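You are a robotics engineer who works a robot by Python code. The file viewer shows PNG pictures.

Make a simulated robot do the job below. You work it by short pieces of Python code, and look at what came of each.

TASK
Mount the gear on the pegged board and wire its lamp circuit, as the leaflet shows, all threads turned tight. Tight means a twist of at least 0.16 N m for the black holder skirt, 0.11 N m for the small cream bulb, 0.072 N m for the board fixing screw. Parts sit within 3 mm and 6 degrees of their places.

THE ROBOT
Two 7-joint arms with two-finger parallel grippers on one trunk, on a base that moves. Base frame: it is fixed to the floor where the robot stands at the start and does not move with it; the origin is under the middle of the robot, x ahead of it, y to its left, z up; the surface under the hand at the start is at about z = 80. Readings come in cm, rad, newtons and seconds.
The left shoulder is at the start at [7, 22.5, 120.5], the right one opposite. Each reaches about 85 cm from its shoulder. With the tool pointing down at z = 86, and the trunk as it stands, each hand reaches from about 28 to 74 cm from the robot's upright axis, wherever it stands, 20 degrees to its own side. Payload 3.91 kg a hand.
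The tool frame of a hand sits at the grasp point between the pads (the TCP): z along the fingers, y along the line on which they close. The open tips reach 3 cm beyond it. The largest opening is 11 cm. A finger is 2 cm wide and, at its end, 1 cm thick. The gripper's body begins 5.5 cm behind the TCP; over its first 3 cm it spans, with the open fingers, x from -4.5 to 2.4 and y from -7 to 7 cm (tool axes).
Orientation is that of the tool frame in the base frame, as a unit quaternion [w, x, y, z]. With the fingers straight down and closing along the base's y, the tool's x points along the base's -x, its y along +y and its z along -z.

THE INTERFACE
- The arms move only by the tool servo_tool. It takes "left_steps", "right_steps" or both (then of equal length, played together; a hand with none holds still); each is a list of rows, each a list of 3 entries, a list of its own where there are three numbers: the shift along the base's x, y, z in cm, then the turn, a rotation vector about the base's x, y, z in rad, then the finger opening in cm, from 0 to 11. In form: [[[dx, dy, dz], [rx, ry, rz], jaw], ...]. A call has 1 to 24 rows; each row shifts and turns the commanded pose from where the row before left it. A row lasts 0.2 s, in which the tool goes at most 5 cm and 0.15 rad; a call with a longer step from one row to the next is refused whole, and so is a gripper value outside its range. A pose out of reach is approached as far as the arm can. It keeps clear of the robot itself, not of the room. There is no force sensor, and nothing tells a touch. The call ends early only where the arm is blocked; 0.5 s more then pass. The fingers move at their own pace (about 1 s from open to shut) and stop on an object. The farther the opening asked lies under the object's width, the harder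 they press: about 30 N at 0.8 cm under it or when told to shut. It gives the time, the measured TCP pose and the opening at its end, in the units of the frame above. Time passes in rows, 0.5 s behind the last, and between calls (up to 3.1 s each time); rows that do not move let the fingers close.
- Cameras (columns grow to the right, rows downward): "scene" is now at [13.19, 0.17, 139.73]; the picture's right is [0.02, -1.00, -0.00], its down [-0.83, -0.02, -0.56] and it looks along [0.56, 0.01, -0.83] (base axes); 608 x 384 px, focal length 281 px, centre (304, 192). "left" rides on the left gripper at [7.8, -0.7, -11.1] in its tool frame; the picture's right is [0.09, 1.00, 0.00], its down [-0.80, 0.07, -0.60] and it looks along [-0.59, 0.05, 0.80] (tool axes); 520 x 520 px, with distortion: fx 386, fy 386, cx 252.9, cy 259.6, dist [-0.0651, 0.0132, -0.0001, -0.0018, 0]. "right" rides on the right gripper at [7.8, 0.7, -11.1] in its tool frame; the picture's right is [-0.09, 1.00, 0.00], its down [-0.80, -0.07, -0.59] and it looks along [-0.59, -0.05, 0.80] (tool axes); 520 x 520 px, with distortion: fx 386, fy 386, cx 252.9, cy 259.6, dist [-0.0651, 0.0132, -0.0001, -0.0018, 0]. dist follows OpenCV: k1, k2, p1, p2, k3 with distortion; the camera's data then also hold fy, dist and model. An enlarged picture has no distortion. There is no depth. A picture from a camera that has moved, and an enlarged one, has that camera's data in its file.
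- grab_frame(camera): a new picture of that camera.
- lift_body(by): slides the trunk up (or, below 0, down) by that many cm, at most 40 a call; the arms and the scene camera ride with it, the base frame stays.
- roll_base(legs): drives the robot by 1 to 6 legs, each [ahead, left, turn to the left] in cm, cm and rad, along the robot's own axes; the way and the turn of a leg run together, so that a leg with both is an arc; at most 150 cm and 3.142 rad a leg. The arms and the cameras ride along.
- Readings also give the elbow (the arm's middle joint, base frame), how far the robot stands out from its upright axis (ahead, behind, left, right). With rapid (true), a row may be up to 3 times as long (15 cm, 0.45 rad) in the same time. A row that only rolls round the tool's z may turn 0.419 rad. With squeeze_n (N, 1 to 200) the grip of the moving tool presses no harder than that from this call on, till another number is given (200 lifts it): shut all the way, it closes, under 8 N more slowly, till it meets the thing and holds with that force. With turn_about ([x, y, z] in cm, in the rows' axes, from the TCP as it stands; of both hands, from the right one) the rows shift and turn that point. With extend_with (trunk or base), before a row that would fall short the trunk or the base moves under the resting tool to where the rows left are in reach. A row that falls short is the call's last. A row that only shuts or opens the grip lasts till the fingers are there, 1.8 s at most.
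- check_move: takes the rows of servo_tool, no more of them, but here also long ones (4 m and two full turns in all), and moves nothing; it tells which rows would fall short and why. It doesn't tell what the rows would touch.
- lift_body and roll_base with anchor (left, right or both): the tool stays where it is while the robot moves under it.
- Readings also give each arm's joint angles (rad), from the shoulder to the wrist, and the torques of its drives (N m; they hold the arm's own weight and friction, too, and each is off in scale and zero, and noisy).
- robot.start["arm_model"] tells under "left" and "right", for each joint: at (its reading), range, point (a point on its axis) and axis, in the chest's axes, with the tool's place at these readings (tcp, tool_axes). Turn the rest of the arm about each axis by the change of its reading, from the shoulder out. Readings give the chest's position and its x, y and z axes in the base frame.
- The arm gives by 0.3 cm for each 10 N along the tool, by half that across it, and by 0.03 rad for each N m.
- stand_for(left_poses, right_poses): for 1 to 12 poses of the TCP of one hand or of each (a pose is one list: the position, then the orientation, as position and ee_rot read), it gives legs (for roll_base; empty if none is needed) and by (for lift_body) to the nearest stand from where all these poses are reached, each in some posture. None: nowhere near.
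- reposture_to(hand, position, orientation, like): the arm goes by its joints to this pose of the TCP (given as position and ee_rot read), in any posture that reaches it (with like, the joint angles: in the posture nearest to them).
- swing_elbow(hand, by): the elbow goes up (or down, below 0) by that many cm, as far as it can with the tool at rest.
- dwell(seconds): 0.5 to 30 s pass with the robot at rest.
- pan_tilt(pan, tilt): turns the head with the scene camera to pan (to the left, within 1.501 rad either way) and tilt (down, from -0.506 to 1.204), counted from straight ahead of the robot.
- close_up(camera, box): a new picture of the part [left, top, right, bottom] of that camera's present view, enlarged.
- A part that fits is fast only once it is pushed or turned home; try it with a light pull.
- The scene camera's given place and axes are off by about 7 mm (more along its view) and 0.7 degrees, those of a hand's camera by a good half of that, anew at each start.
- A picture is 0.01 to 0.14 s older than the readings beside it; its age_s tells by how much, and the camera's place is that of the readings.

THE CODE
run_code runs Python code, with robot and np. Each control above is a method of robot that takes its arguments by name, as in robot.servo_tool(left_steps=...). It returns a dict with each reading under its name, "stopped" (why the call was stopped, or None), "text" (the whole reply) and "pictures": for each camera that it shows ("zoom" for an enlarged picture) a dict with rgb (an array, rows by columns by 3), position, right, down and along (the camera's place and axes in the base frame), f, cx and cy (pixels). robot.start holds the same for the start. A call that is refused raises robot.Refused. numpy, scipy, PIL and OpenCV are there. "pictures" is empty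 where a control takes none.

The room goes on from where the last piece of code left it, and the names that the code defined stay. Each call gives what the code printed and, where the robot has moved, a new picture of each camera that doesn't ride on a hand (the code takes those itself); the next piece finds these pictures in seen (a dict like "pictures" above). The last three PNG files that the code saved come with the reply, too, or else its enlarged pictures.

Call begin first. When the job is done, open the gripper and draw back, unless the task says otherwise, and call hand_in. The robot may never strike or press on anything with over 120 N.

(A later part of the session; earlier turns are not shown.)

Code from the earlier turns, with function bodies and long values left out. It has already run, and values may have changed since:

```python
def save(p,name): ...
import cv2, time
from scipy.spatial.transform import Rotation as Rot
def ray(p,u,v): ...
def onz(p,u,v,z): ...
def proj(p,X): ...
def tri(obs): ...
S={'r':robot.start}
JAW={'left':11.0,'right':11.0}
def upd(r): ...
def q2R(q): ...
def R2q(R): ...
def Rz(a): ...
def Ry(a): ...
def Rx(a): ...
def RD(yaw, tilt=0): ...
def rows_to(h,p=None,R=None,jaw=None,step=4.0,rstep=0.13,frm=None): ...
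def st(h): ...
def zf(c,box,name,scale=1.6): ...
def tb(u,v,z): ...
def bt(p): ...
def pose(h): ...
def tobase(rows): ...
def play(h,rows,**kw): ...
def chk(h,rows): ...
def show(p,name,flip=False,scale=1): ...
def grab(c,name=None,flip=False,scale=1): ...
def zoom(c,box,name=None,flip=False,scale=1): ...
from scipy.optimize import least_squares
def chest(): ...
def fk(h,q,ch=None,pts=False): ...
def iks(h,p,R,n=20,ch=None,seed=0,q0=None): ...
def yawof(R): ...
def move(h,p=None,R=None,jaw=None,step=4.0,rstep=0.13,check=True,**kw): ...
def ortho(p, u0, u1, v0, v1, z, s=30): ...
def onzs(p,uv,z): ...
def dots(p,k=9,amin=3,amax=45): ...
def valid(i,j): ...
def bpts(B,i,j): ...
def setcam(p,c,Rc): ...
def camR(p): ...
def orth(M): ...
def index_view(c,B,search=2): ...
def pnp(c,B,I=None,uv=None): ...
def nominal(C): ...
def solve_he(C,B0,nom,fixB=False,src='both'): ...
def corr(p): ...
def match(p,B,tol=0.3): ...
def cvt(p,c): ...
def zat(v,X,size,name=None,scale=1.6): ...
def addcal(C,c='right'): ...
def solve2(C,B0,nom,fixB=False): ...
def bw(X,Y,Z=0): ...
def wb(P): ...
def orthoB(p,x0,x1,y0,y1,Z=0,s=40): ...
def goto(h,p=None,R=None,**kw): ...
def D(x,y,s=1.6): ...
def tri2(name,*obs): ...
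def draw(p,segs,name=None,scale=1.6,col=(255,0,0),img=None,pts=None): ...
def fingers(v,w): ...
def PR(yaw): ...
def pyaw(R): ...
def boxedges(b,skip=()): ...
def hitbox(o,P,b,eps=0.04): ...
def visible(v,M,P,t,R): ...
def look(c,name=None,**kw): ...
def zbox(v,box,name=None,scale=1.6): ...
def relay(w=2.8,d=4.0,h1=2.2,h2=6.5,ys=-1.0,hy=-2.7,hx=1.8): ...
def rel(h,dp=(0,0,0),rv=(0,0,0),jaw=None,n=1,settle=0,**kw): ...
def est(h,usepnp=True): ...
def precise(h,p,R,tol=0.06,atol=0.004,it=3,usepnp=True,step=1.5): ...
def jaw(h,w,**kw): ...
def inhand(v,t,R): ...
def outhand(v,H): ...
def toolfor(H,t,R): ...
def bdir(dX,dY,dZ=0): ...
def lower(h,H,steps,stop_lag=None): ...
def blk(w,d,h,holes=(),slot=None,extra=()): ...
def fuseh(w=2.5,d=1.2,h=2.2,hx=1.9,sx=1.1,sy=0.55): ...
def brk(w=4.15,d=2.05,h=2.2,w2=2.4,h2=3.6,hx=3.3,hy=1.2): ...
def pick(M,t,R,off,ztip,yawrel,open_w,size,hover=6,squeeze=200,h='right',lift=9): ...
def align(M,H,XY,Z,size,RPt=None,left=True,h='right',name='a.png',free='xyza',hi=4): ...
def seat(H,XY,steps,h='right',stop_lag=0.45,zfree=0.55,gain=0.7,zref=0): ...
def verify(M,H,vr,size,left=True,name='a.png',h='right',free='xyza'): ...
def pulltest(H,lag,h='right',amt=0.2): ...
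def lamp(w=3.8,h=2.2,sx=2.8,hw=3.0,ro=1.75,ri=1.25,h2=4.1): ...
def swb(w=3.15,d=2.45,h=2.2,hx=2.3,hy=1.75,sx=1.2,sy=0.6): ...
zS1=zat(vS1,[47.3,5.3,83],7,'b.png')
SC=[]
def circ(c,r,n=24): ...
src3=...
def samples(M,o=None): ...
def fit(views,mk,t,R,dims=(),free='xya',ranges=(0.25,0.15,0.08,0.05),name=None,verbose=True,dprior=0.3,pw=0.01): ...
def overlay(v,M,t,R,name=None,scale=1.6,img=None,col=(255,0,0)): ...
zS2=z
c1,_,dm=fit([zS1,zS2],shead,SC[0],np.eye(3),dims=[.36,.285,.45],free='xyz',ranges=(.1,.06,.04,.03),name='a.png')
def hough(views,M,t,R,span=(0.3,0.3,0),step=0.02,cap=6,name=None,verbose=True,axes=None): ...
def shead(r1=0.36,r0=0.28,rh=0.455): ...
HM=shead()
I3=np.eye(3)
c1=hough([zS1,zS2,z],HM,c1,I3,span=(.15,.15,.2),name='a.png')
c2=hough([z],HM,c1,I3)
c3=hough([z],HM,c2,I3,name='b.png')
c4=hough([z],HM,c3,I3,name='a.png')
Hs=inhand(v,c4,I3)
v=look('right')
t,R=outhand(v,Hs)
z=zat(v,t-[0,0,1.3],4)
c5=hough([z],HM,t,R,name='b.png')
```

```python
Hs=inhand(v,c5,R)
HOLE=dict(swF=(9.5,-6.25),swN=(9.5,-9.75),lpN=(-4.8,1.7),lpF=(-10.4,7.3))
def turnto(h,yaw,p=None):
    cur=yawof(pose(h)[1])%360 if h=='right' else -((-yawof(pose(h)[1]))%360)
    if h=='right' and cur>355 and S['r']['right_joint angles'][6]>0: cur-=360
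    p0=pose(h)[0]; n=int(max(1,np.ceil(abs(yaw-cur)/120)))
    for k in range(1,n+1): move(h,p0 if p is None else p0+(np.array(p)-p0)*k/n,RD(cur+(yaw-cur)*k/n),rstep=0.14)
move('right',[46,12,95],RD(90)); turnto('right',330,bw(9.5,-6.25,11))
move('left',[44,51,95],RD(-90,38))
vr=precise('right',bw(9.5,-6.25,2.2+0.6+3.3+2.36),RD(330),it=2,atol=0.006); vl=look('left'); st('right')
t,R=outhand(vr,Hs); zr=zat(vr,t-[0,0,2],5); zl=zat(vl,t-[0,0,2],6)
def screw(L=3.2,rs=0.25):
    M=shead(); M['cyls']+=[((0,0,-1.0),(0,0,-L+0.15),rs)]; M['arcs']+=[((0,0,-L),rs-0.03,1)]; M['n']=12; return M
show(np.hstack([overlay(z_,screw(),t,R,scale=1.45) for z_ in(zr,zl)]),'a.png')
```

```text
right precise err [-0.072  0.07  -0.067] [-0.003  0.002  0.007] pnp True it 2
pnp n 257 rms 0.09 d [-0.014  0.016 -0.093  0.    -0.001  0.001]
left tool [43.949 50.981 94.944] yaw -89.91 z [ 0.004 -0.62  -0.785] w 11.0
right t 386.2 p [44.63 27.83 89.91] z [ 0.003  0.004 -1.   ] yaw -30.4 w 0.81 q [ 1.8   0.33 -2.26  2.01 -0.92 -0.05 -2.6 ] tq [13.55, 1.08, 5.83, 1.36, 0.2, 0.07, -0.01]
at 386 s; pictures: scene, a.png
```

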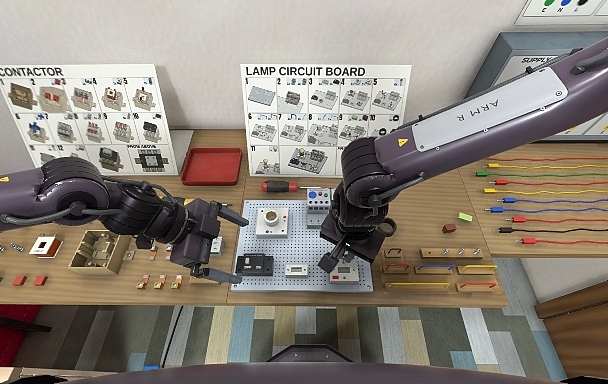

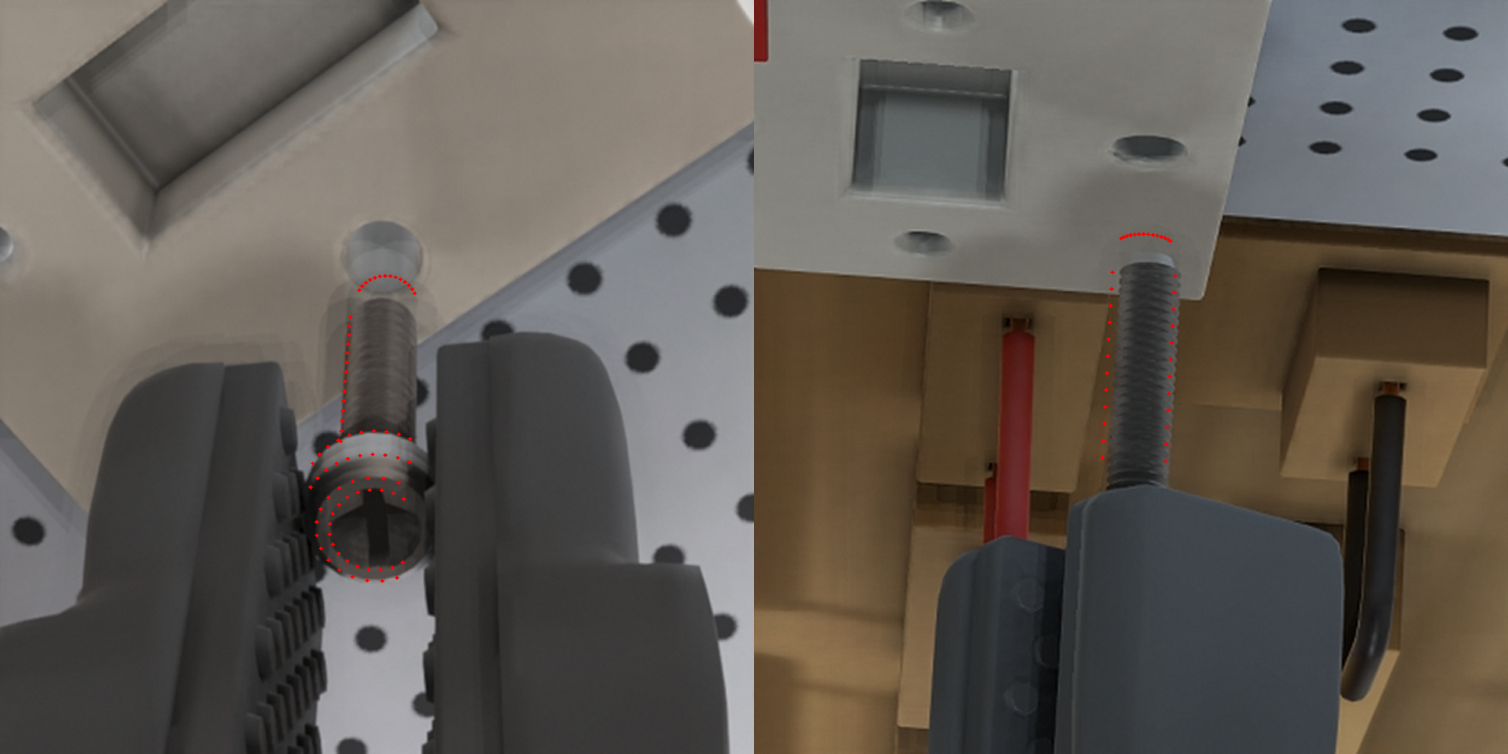

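```python
t1,R1,dm=fit([zr,zl],screw,t,R,dims=[3.05,0.245],free='xyzrp',ranges=(.1,.06,.04,.03),name='a.png',pw=0.003)
tip=t1-R1[:,2]*dm[0]; print('tip',wb(tip),'head',wb(t1),'in tool',inhand(vr,t1,R1)[0],vr['tR'].T@R1[:,2])
holeM=dict(boxes=[],circles=[((0,0,0),0.335),((0,0,-0.06),0.275)],nc=24)
hh=hough([zl],holeM,bw(9.5,-6.25,2.2),I3,span=(.2,.2,0),name='b.png'); print(wb(hh))
```

```text
fit t [44.68  27.818 87.474] yaw -30.37 up [-0.01   0.006  1.   ] dims [2.933 0.252] n 81 med 0.0021
tip [ 9.535 -6.218  3.177] head [ 9.518 -6.248  6.109] in tool [0.086 0.001 2.418] [ 0.012  0.004 -1.   ]
hough [44.663 27.9   83.565] shift [-0.015  0.065  0.   ] score 0.53
[ 9.435 -6.266  2.2  ]
at 386 s; pictures: a.png, b.png
```

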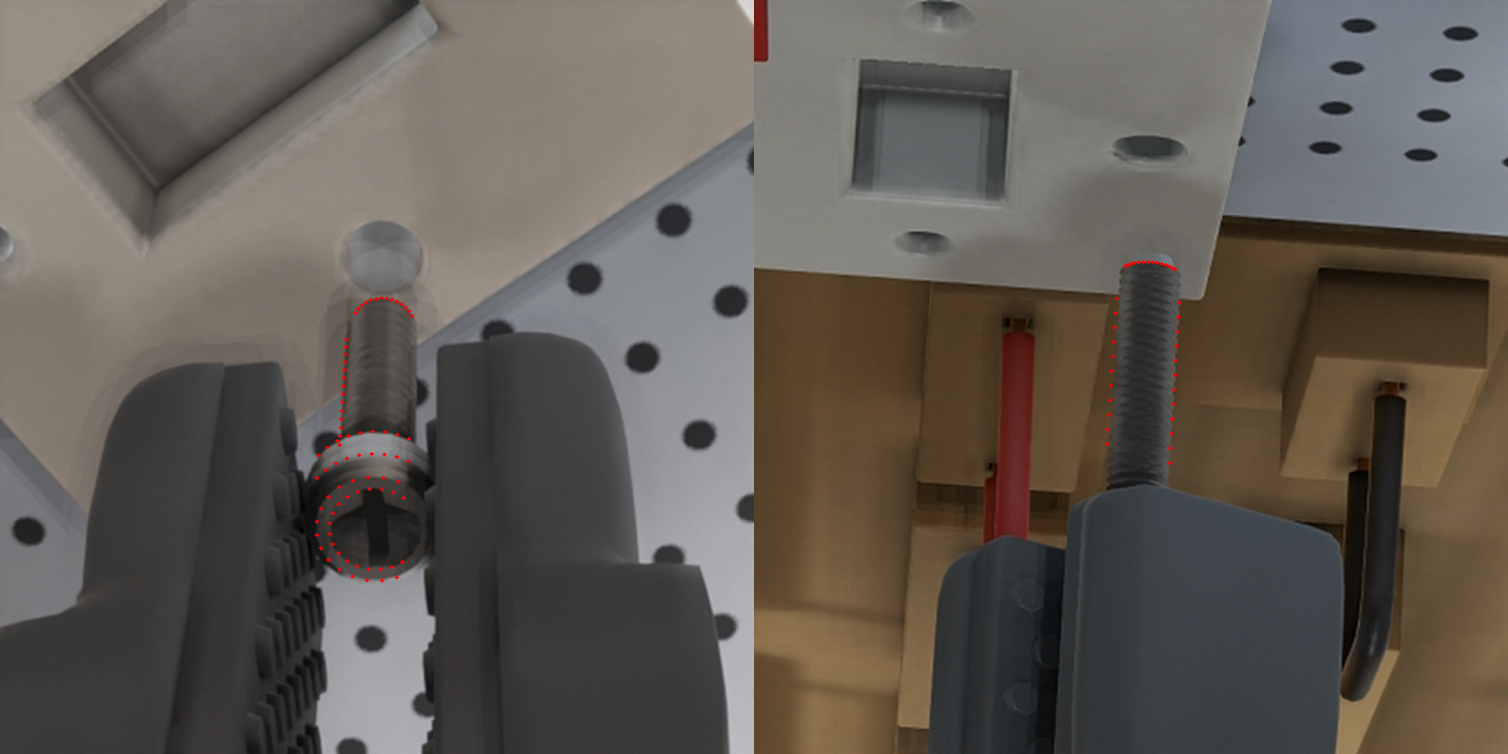

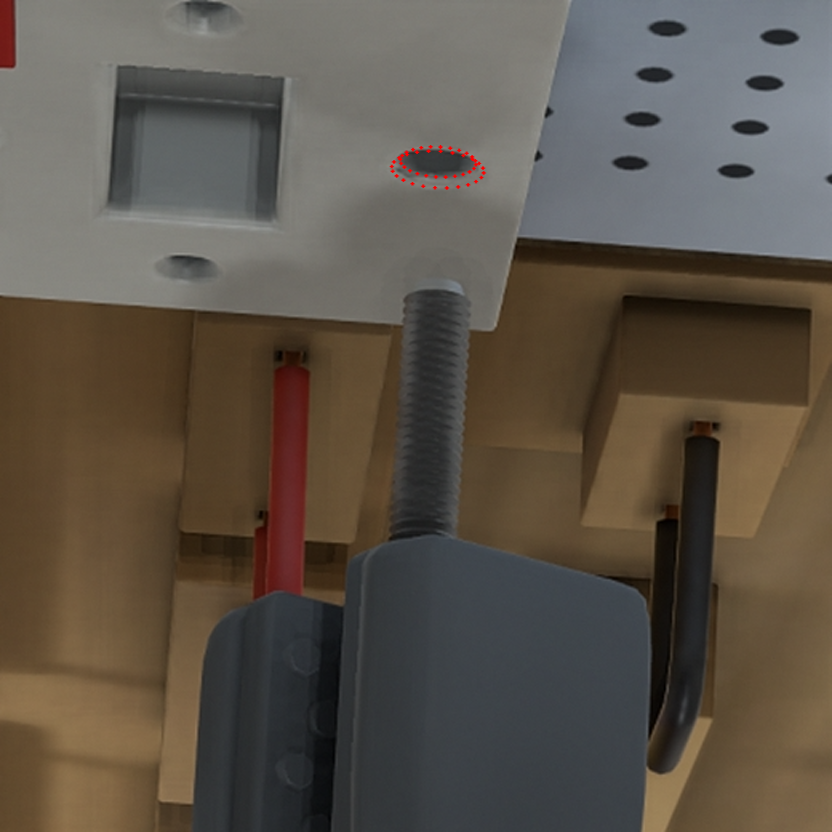

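```python
LS=3.03
Hs=inhand(vr,t1,R1); Ht=inhand(vr,t1-R1[:,2]*LS,R1)
vr,lag=seat(Ht,HOLE['swF'],[0.3,0.3,0.25,0.25,0.5,0.5,0.4,0.3,0.2,0.15,0.15,0.1,0.1],gain=0.6,zfree=0.4,stop_lag=0.17)
vl=look('left',verbose=False); t,R=outhand(vr,Hs); zr=zat(vr,t-[0,0,0.5],4); zl=zat(vl,t-[0,0,0.5],5)
c=hough([zr],HM,t,R,span=(.2,.2,0)); print(wb(c)); show(np.hstack([overlay(z_,HM,c,R,scale=1.45) for z_ in(zr,zl)]),'a.png')
```

```text
cmd 2.78 at [ 9.465 -6.278  2.712] yaw -29.65 up [-0.01   0.006] lag -0.07 pnp True w 0.81 tq [13.48, 0.64, 5.61, 1.28]
cmd 2.48 at [ 9.493 -6.3    2.416] yaw -29.65 up [-0.009  0.006] lag -0.06 pnp True w 0.81 tq [13.8, 0.81, 5.7, 1.27]
cmd 2.23 at [ 9.495 -6.188  2.144] yaw -29.64 up [-0.01   0.006] lag -0.09 pnp True w 0.81 tq [13.94, 1.58, 5.62, 1.44]
cmd 1.98 at [ 9.454 -6.246  1.896] yaw -29.66 up [-0.01   0.006] lag -0.08 pnp True w 0.81 tq [13.9, 1.57, 5.66, 1.37]
cmd 1.48 at [ 9.507 -6.235  1.4  ] yaw -29.66 up [-0.009  0.006] lag -0.08 pnp True w 0.81 tq [13.85, 0.79, 5.65, 1.45]
cmd 0.98 at [ 9.536 -6.293  0.847] yaw -29.66 up [-0.009  0.006] lag -0.13 pnp True w 0.81 tq [13.83, 0.61, 5.47, 1.48]
cmd 0.58 at [ 9.496 -6.182  0.46 ] yaw -29.67 up [-0.01   0.007] lag -0.12 pnp True w 0.81 tq [13.84, 1.65, 5.6, 1.51]
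cmd 0.28 at [ 9.48  -6.258  0.241] yaw -29.66 up [-0.01   0.006] lag -0.04 pnp True w 0.81 tq [13.69, 0.65, 5.55, 1.36]
cmd 0.08 at [ 9.483 -6.257 -0.019] yaw -29.65 up [-0.01   0.006] lag -0.1 pnp True w 0.81 tq [13.88, 0.71, 5.53, 1.55]
cmd -0.07 at [ 9.49  -6.235 -0.073] yaw -29.65 up [-0.01   0.006] lag -0.0 pnp True w 0.82 tq [13.09, 1.47, 5.3, 1.36]
cmd -0.22 at [ 9.489 -6.234 -0.074] yaw -29.65 up [-0.011  0.006] lag 0.15 pnp True w 0.81 tq [12.86, 0.61, 4.84, 1.49]
cmd -0.32 at [ 9.489 -6.234 -0.076] yaw -29.66 up [-0.011  0.006] lag 0.24 pnp True w 0.82 tq [12.22, 0.23, 4.3, 1.32]
hough [44.651 27.874 84.318] shift [-0.01  0.01  0.  ] score 0.48
[ 9.462 -6.277  2.954]
at 394 s; pictures: scene, a.png
```

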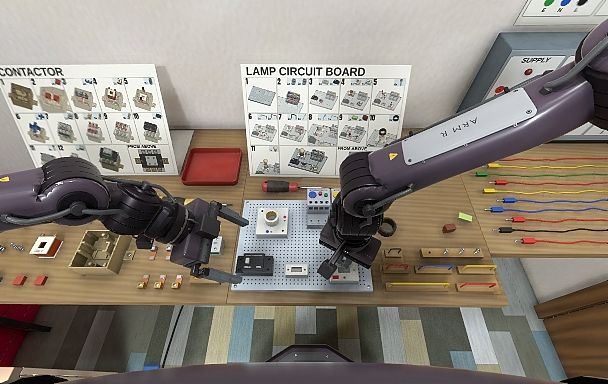

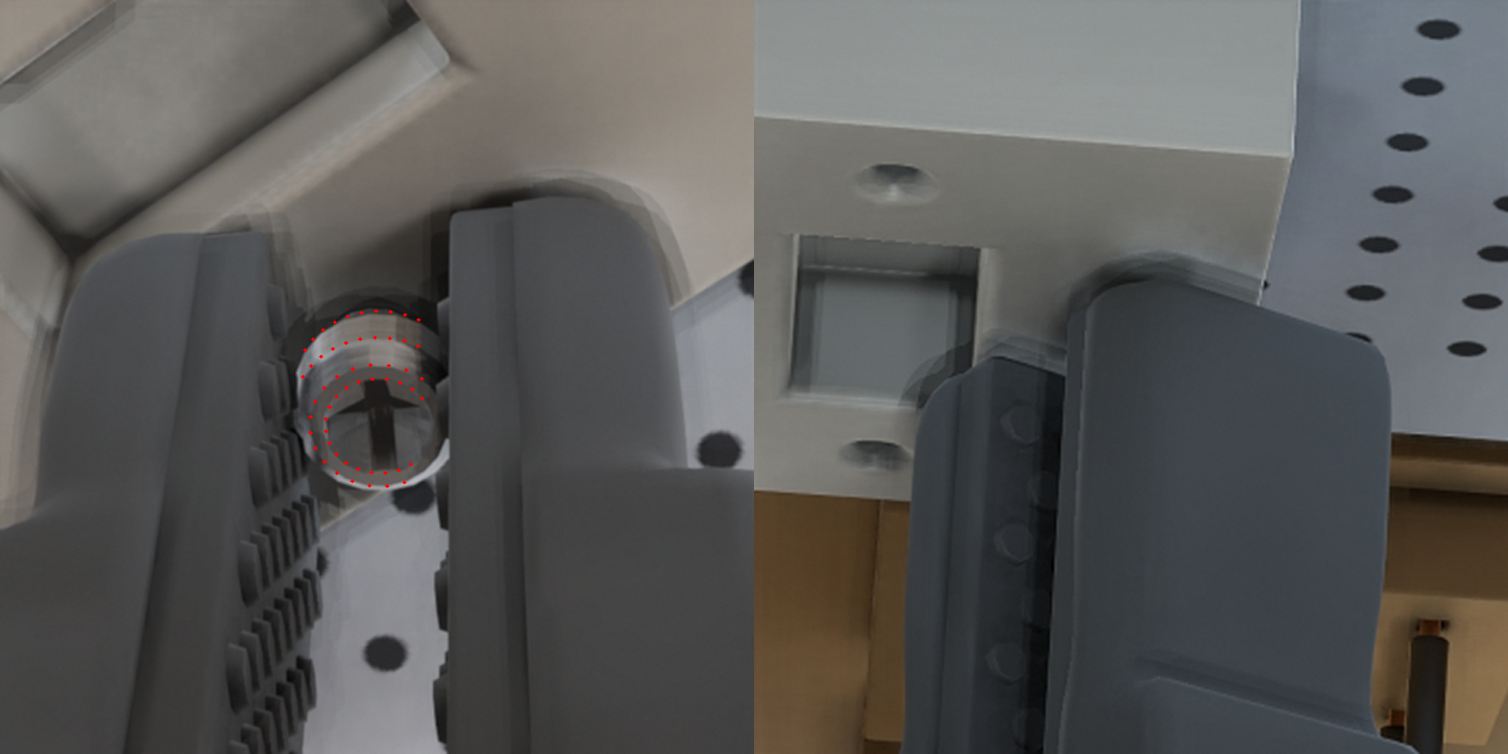

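```python
def tq(h,n=6):
    return np.mean([upd(robot.dwell(seconds=0.5))[h+'_joint torques'] for _ in range(n)],0)
def twist(h,deg,dz,off,rs=0.14,**kw):
    # off: the axis point in tool coordinates
    n=int(np.ceil(abs(np.radians(deg))/rs)); a=np.radians(deg)/n; w=pose(h)[1]@np.array(off); rows=[]
    for k in range(n):
        w2=Rz(np.degrees(a))@w; d=w-w2; d[2]=-dz/n; w=w2
        rows.append([d.tolist(),[0,0,a],JAW[h]])
    return play(h,rows,**kw)
def crossang(z,c,r=(0.12,0.24),zd=-0.03):
    a=np.radians(np.arange(0,360,3)); g=cv2.cvtColor(z['rgb'],cv2.COLOR_RGB2GRAY).astype('float32')
    W=np.array([[c+np.array([q*np.cos(t),q*np.sin(t),zd]) for t in a] for q in np.linspace(r[0],r[1],5)]); uv=proj(z,W.reshape(-1,3)).reshape(5,-1,2).astype('float32')
    pr=cv2.remap(g,uv[...,0],uv[...,1],cv2.INTER_LINEAR).mean(0); return pr
def tile(ims,name,cols=4,size=380):
    ims=[cv2.resize(i,(size,size),interpolation=cv2.INTER_AREA) for i in ims]
    while len(ims)%cols: ims.append(ims[0]*0)
    show(np.vstack([np.hstack(ims[i:i+cols]) for i in range(0,len(ims),cols)]),name)
def state(H,h='right',n=5,size=2.2,ims=None):
    q=tq(h,n); v=est(h); t,R=outhand(v,H)
    print('yaw',round(yawof(v['tR'])%360,1),'at',wb(t),'pnp',v['pnp'],'w',S['r'][h+'_grip_width'],'tq',q[[0,2,6]],'q7',S['r'][h+'_joint angles'][6])
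    if ims is not None: ims.append(zat(v,t,size)['rgb'])
    return v
rel('right',[0,0,0.07]); ims=[]; state(Hs,ims=ims)
for k in range(5):
    twist('right',-58,0.015,Hs[0]); state(Hs,ims=ims)
tile(ims,'a.png',3)
```

```text
yaw 329.7 at [ 9.472 -6.265  2.951] pnp True w 0.82 tq [12.218  4.366 -0.018] q7 -2.635
yaw 271.6 at [ 9.441 -6.241  2.821] pnp True w 0.81 tq [11.728  4.88  -0.03 ] q7 -1.721
yaw 213.7 at [ 9.478 -6.218  2.821] pnp True w 0.81 tq [11.348  5.05  -0.014] q7 -0.759
yaw 155.6 at [ 9.474 -6.28   2.828] pnp True w 0.82 tq [12.048  5.884  0.03 ] q7 0.208
yaw 97.9 at [ 9.429 -6.255  2.816] pnp True w 0.82 tq [12.094  5.436 -0.022] q7 1.22
yaw 39.7 at [ 9.451 -6.205  2.82 ] pnp True w 0.82 tq [11.872  5.544 -0.018] q7 2.232
at 419 s; pictures: scene, a.png
```

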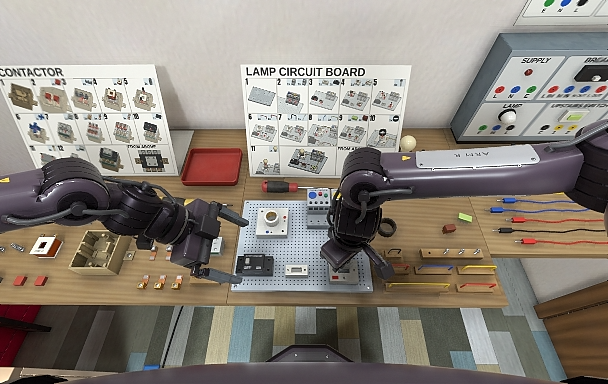

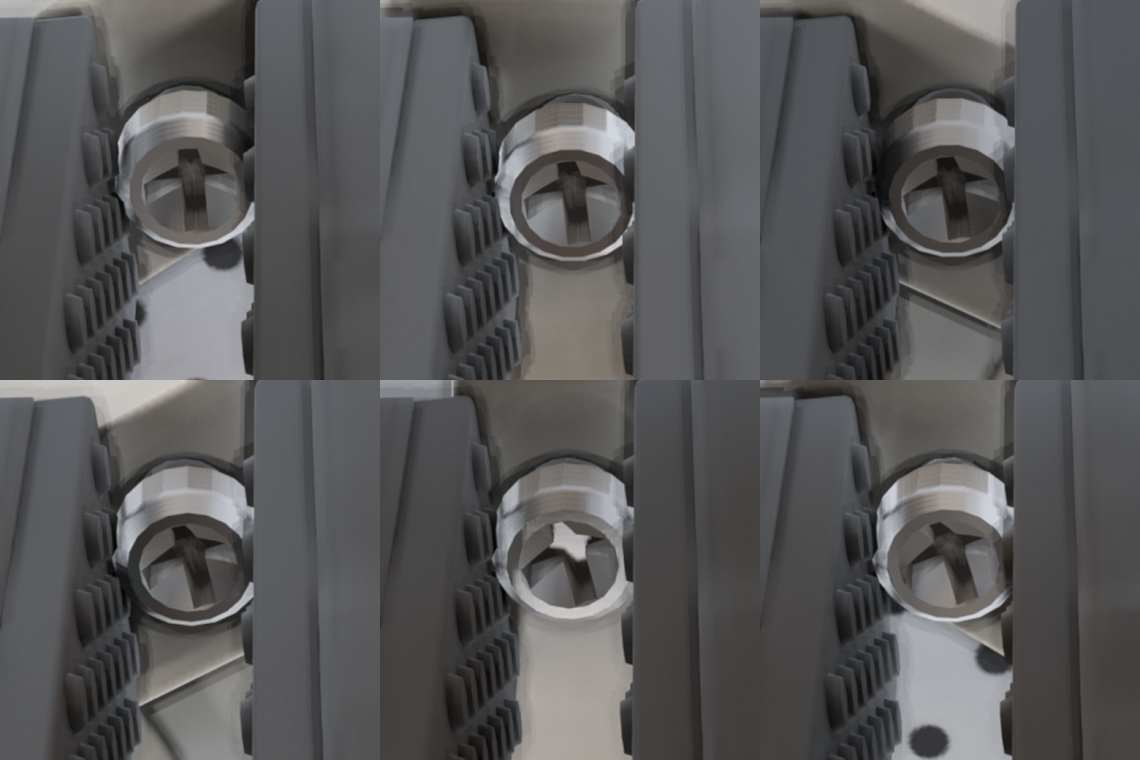

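```python
def headpos(c0,name=None,h='right',zs=0.3):
    vr=look(h,verbose=False); vl=look('left' if h=='right' else 'right',verbose=False); zr=zat(vr,c0,3); zl=zat(vl,c0,3.5)
    c=hough([zr,zl],HM,c0,I3,span=(.12,.12,zs),name=name,verbose=False); print('head',wb(c)); return c
rel('right',[0,0,0.2]); jaw('right',1.6); rel('right',[0,0,3],n=3,settle=1)
c=headpos(bw(9.48,-6.25,2.8),'a.png')
```

```text
width 1.61
head [ 9.49  -6.245  2.825]
at 422 s; pictures: scene, a.png
```

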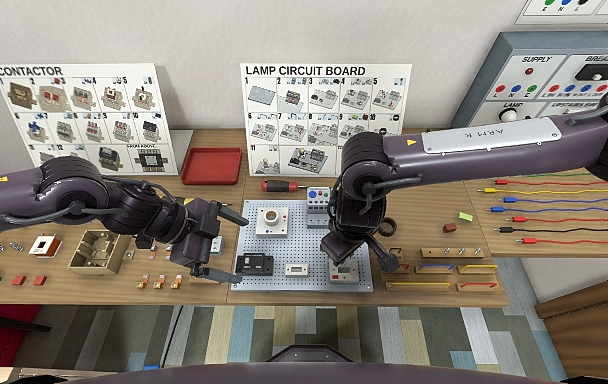

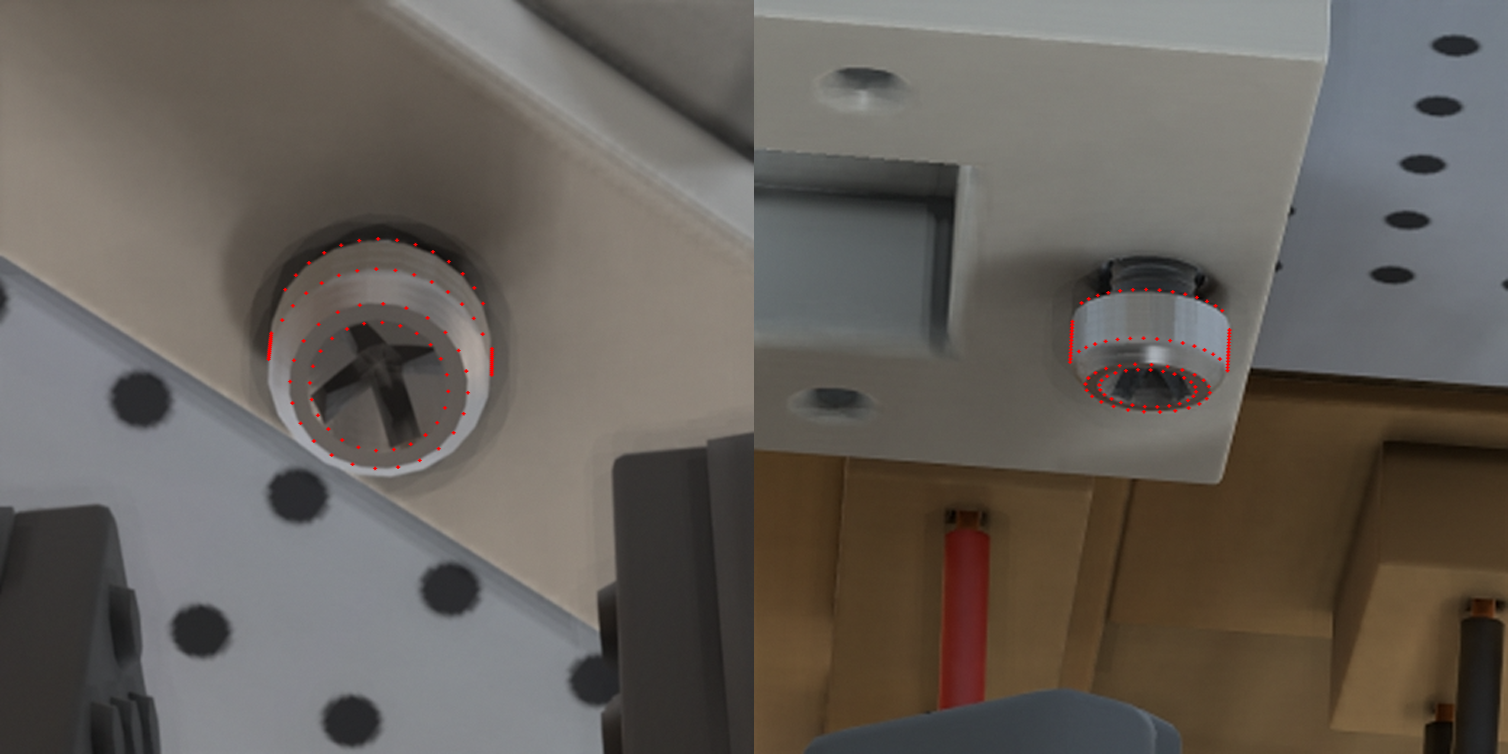

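```python
def regrip(c,yaw=335,ztip=2.28,sq=25,h='right',open_w=1.6):
    b=wb(c); turnto(h,yaw,bw(b[0],b[1],ztip+3+3))
    precise(h,bw(b[0],b[1],ztip+3+0.7),RD(yaw),it=1,step=1)
    v=precise(h,bw(b[0],b[1],ztip+3),RD(yaw),it=4,tol=0.045,atol=0.008)
    jaw(h,0,squeeze_n=sq); upd(robot.dwell(seconds=0.5)); v=est(h); H=inhand(v,c,I3); print('in tool',H[0]); return H
def release(h='right',w=1.6):
    jaw(h,w); rel(h,[0,0,3],n=3,settle=1)
Hs=regrip(c); ims=[]; state(Hs,ims=ims)
for k in range(5):
    twist('right',-60,0.0,Hs[0]*[1,0,1]); state(Hs,ims=ims)
tile(ims,'b.png',3)
release(); c=headpos(c-[0,0,0.1],'a.png')
```

```text
right precise err [-0.066 -0.096 -0.041] [-0.    -0.002  0.003] pnp True it 1
right precise err [-0.018 -0.012  0.024] [ 0.001  0.002 -0.003] pnp True it 2
width 0.8
in tool [ 0.016 -0.007  2.412]
yaw 334.8 at [ 9.49  -6.245  2.826] pnp True w 0.79 tq [13.608  5.05  -0.024] q7 -2.73
yaw 274.9 at [ 9.486 -6.242  2.822] pnp True w 0.79 tq [13.654  5.608 -0.036] q7 -1.765
yaw 215.1 at [ 9.483 -6.235  2.823] pnp True w 0.79 tq [13.32   5.926 -0.04 ] q7 -0.77
yaw 155.0 at [ 9.491 -6.228  2.829] pnp True w 0.8 tq [14.264  6.852 -0.006] q7 0.236
yaw 94.9 at [ 9.508 -6.236  2.834] pnp True w 0.8 tq [14.242  6.966 -0.018] q7 1.279
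yaw 34.8 at [ 9.519 -6.271  2.832] pnp True w 0.8 tq [14.166  6.296 -0.028] q7 2.325
width 1.6
head [ 9.495 -6.245  2.755]
at 464 s; pictures: scene, b.png, a.png
```

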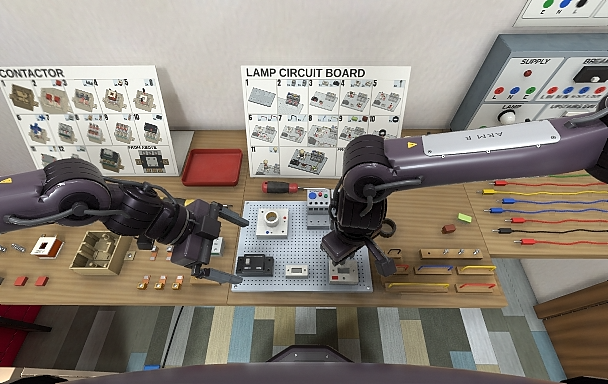

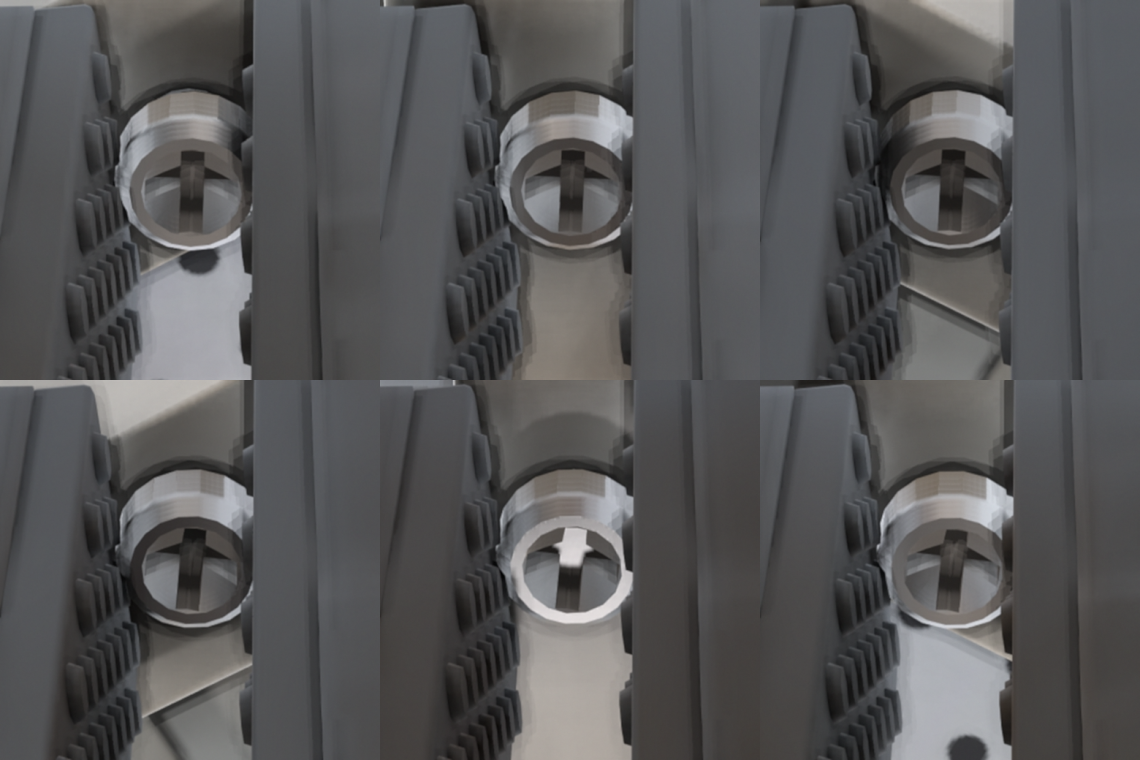

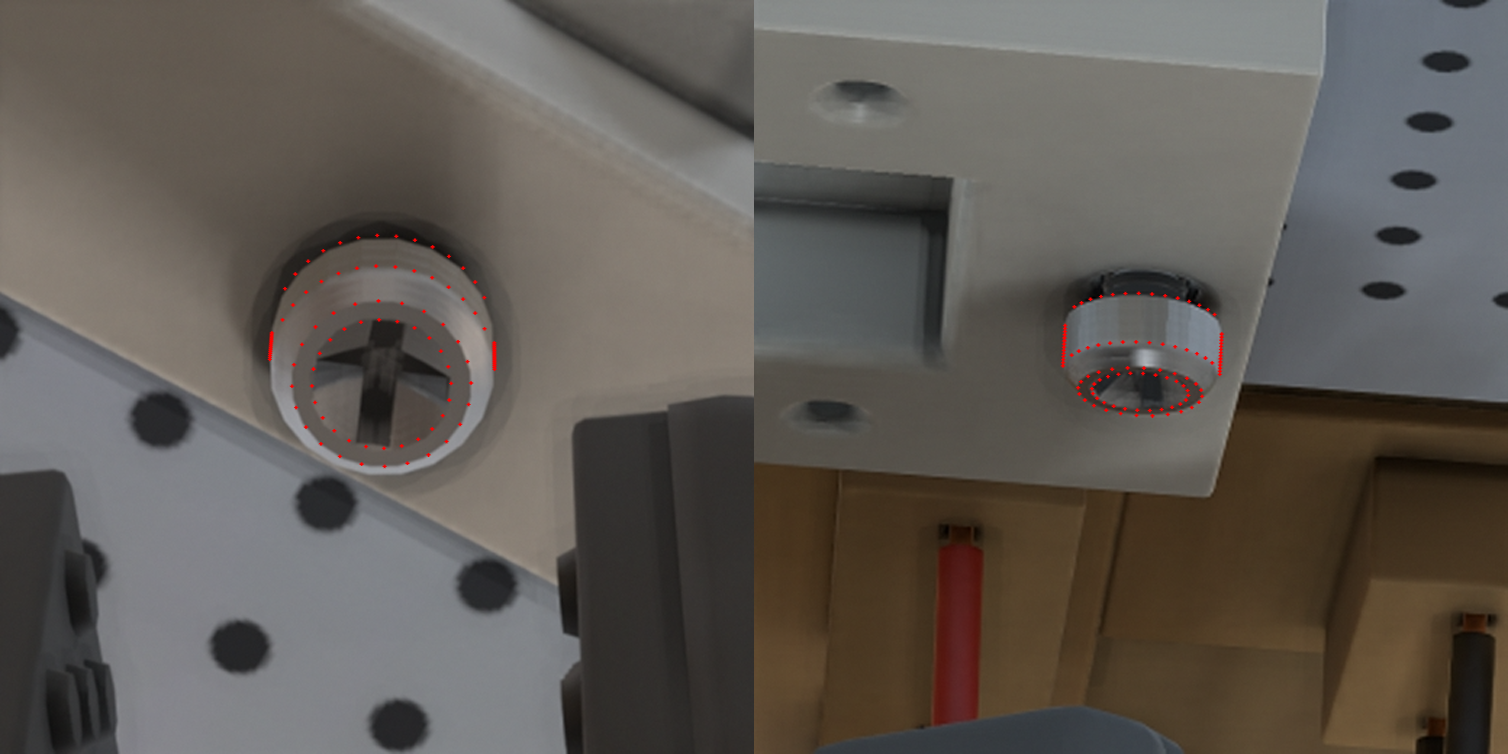

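```python
ims=[]
for s_ in range(2):
    Hs=regrip(c,ztip=2.27); state(Hs,ims=ims,n=3)
    for k in range(3):
        twist('right',-100,0.0,Hs[0]*[1,0,1]); state(Hs,ims=ims,n=4)
    release(); c=headpos(c-[0,0,0.06],'a.png')
tile(ims,'b.png',4)
```

```text
right precise err [0.021 0.053 0.068] [ 0.005 -0.002  0.002] pnp True it 1
right precise err [0.036 0.04  0.018] [-0.002 -0.004 -0.006] pnp True it 2
width 0.75
in tool [-0.041 -0.01   2.538]
yaw 335.3 at [ 9.495 -6.245  2.755] pnp True w 0.75 tq [13.617  4.87  -0.02 ] q7 -2.724
yaw 235.2 at [ 9.5   -6.252  2.737] pnp True w 0.75 tq [13.837  5.408 -0.035] q7 -1.11
yaw 134.9 at [ 9.469 -6.255  2.725] pnp True w 0.75 tq [12.802  6.    -0.037] q7 0.6
yaw 35.5 at [ 9.483 -6.222  2.706] pnp True w 0.75 tq [14.24   6.995 -0.028] q7 2.325
width 1.62
head [ 9.495 -6.245  2.69 ]
right precise err [ 0.049  0.023 -0.033] [-0.006 -0.     0.003] pnp True it 1
right precise err [0.027 0.023 0.03 ] [ 0.004 -0.002  0.004] pnp True it 1
width 0.81
in tool [-0.017 -0.011  2.601]
yaw 334.8 at [ 9.495 -6.245  2.69 ] pnp True w 0.81 tq [13.517  4.813 -0.027] q7 -2.707
yaw 234.8 at [ 9.49  -6.247  2.669] pnp True w 0.8 tq [14.47  6.64 -0.05] q7 -1.119
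yaw 135.0 at [ 9.482 -6.238  2.658] pnp True w 0.81 tq [14.283  6.962 -0.04 ] q7 0.583
yaw 34.9 at [ 9.495 -6.232  2.635] pnp True w 0.81 tq [15.252  7.48  -0.038] q7 2.316
width 1.6
head [ 9.49  -6.245  2.625]
at 528 s; pictures: scene, a.png, b.png
```

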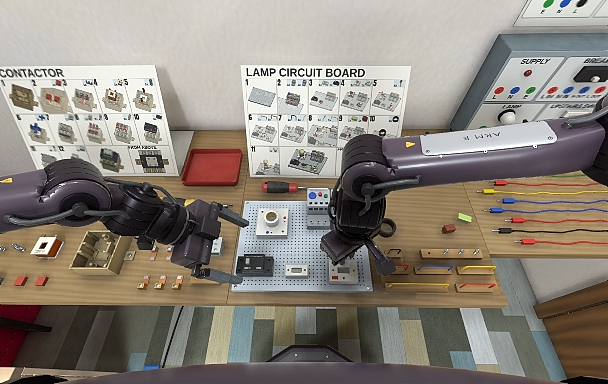

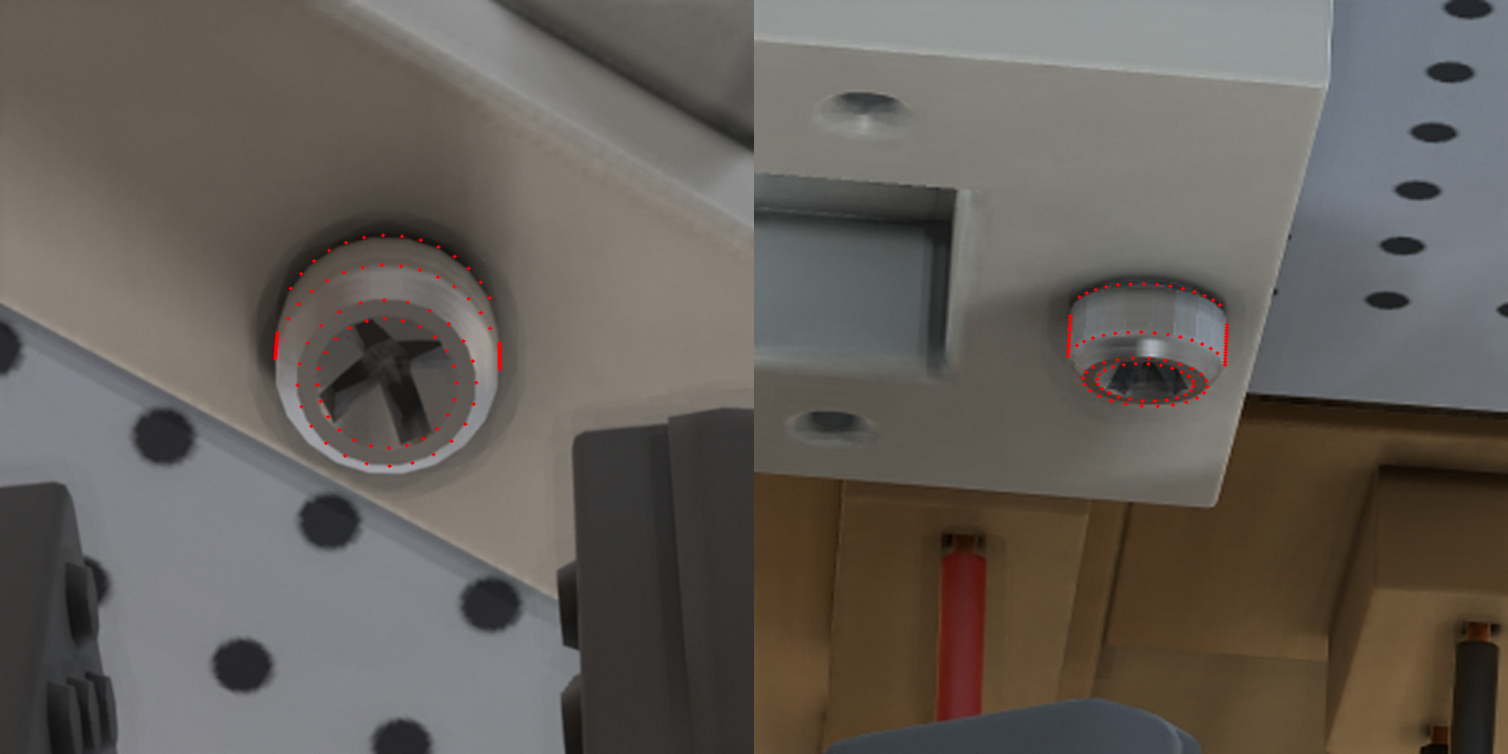

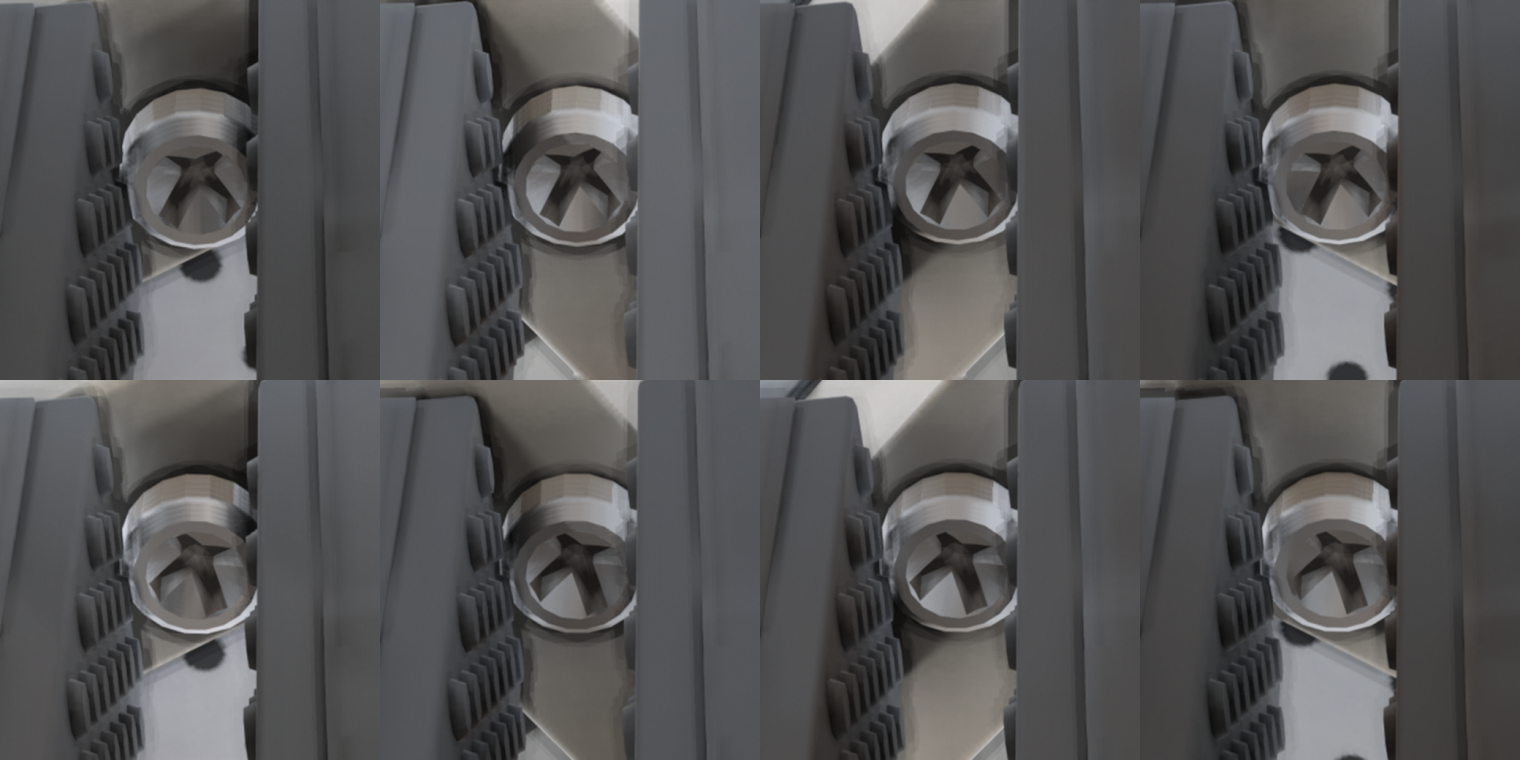

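```python
ims=[]
Hs=regrip(c,ztip=2.25,sq=30); state(Hs,ims=ims,n=6)
for k in range(11):
    twist('right',-27,0.0,Hs[0]*[1,0,1]); state(Hs,ims=ims,n=4)
    if tq('right',4)[6]>0.13: break
tile(ims,'b.png',4)
```

```text
right precise err [-0.015  0.039  0.028] [ 0.001 -0.     0.003] pnp True it 1
right precise err [ 0.005  0.026 -0.006] [ 0.001 -0.001  0.002] pnp True it 1
width 0.8
in tool [ 0.012 -0.006  2.635]
yaw 334.9 at [ 9.49  -6.246  2.622] pnp True w 0.8 tq [13.6    4.972 -0.038] q7 -2.721
yaw 308.0 at [ 9.496 -6.238  2.613] pnp True w 0.8 tq [13.575  5.303 -0.04 ] q7 -2.292
yaw 280.9 at [ 9.501 -6.239  2.61 ] pnp True w 0.8 tq [14.648  6.337  0.018] q7 -1.85
yaw 254.1 at [ 9.506 -6.248  2.608] pnp True w 0.8 tq [14.55   6.57  -0.062] q7 -1.412
yaw 226.8 at [ 9.506 -6.257  2.61 ] pnp True w 0.8 tq [13.343  5.775  0.002] q7 -0.956
yaw 199.9 at [ 9.501 -6.275  2.606] pnp True w 0.8 tq [13.46   6.045 -0.03 ] q7 -0.515
yaw 172.7 at [ 9.482 -6.278  2.606] pnp True w 0.8 tq [13.365  6.013  0.01 ] q7 -0.051
yaw 146.0 at [ 9.468 -6.267  2.604] pnp True w 0.8 tq [12.5    5.433 -0.048] q7 0.393
yaw 119.1 at [ 9.462 -6.253  2.603] pnp True w 0.8 tq [13.217  6.062 -0.06 ] q7 0.864
yaw 92.0 at [ 9.46  -6.239  2.607] pnp True w 0.8 tq [13.102  6.047 -0.033] q7 1.332
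yaw 65.0 at [ 9.458 -6.224  2.599] pnp True w 0.8 tq [12.238  5.25  -0.005] q7 1.803
yaw 38.0 at [ 9.465 -6.204  2.602] pnp True w 0.8 tq [11.74   4.888  0.058] q7 2.267
at 602 s; pictures: scene, b.png
```

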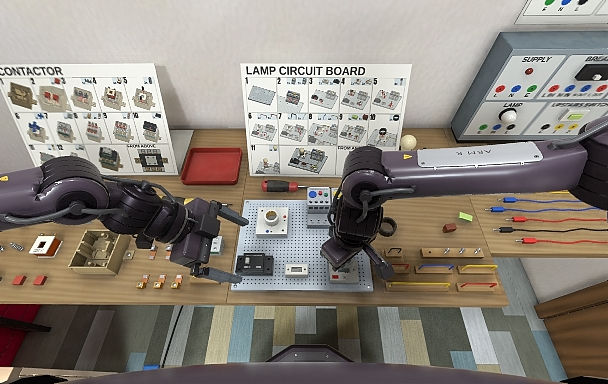

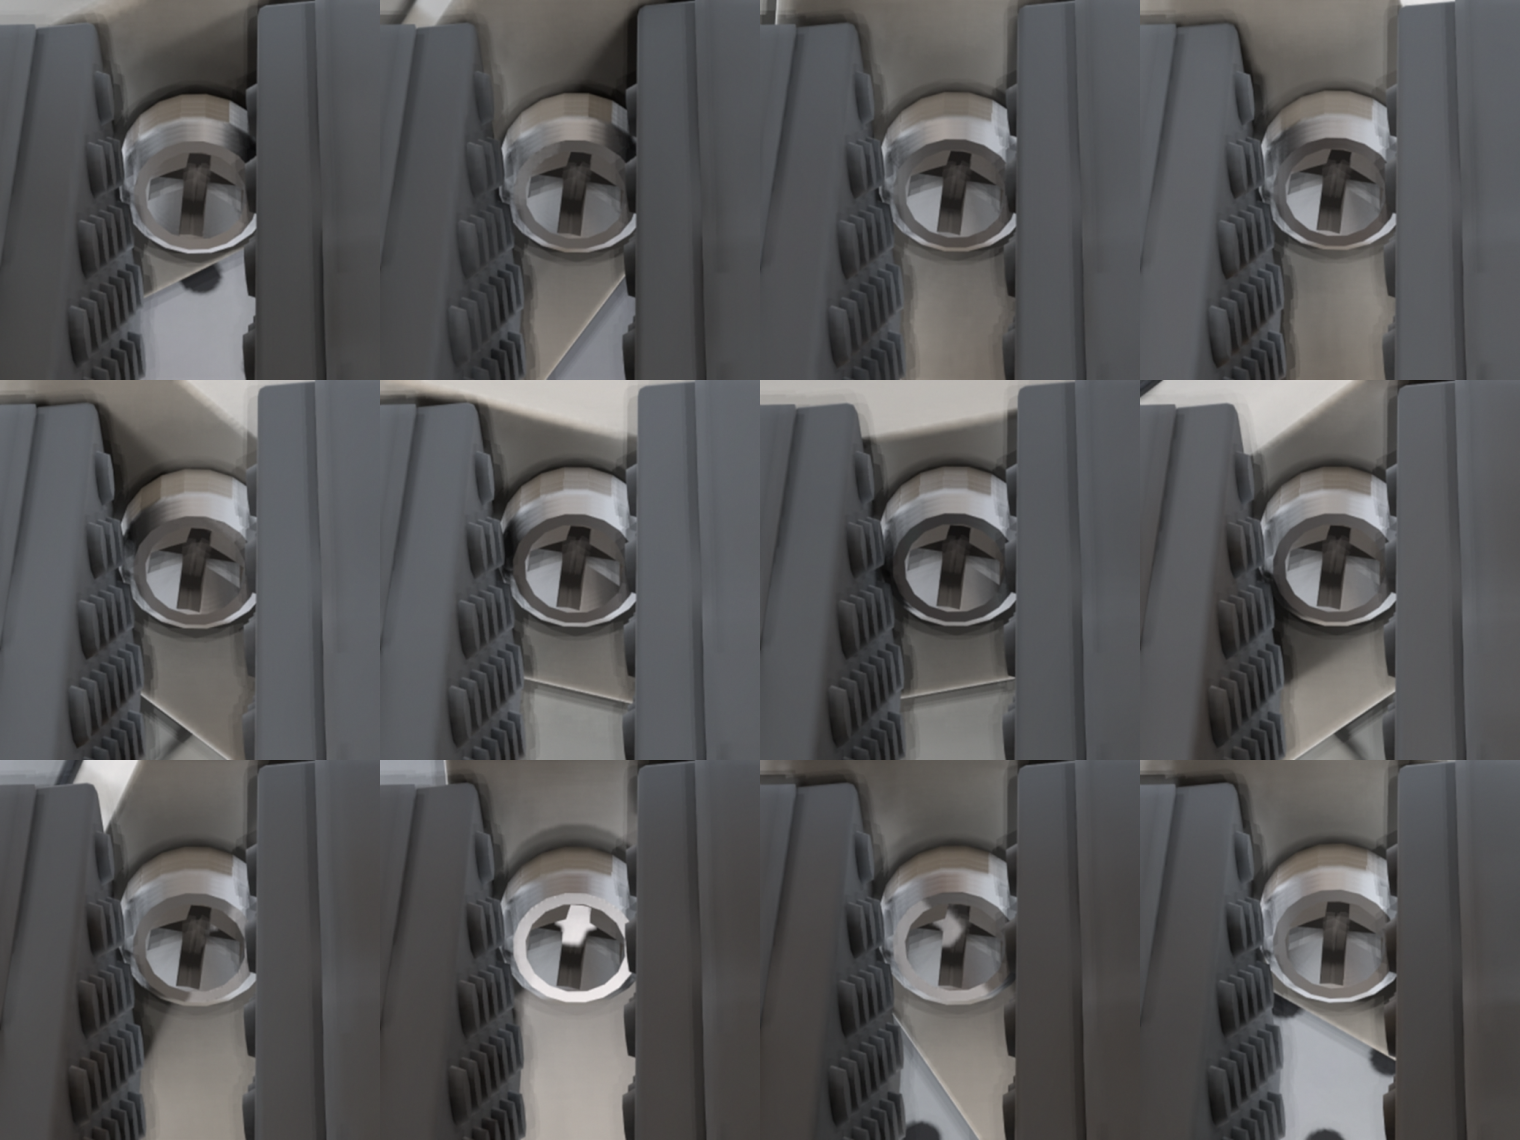

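```python
ims=[]; state(Hs,ims=ims,n=12)
for k in range(3):
    twist('right',-8,0.0,Hs[0]*[1,0,1]); state(Hs,ims=ims,n=12)
    if tq('right',6)[6]>0.16: break
tile(ims,'b.png',4)
```

```text
yaw 37.9 at [ 9.463 -6.202  2.603] pnp True w 0.8 tq [11.766  4.833  0.04 ] q7 2.267
yaw 29.7 at [ 9.478 -6.214  2.599] pnp True w 0.81 tq [11.448  4.927 -0.017] q7 2.41
yaw 21.9 at [ 9.484 -6.226  2.603] pnp True w 0.81 tq [11.713  5.074  0.01 ] q7 2.538
yaw 14.0 at [ 9.489 -6.226  2.598] pnp True w 0.81 tq [11.252  4.668 -0.015] q7 2.665
at 638 s; pictures: scene, b.png
```

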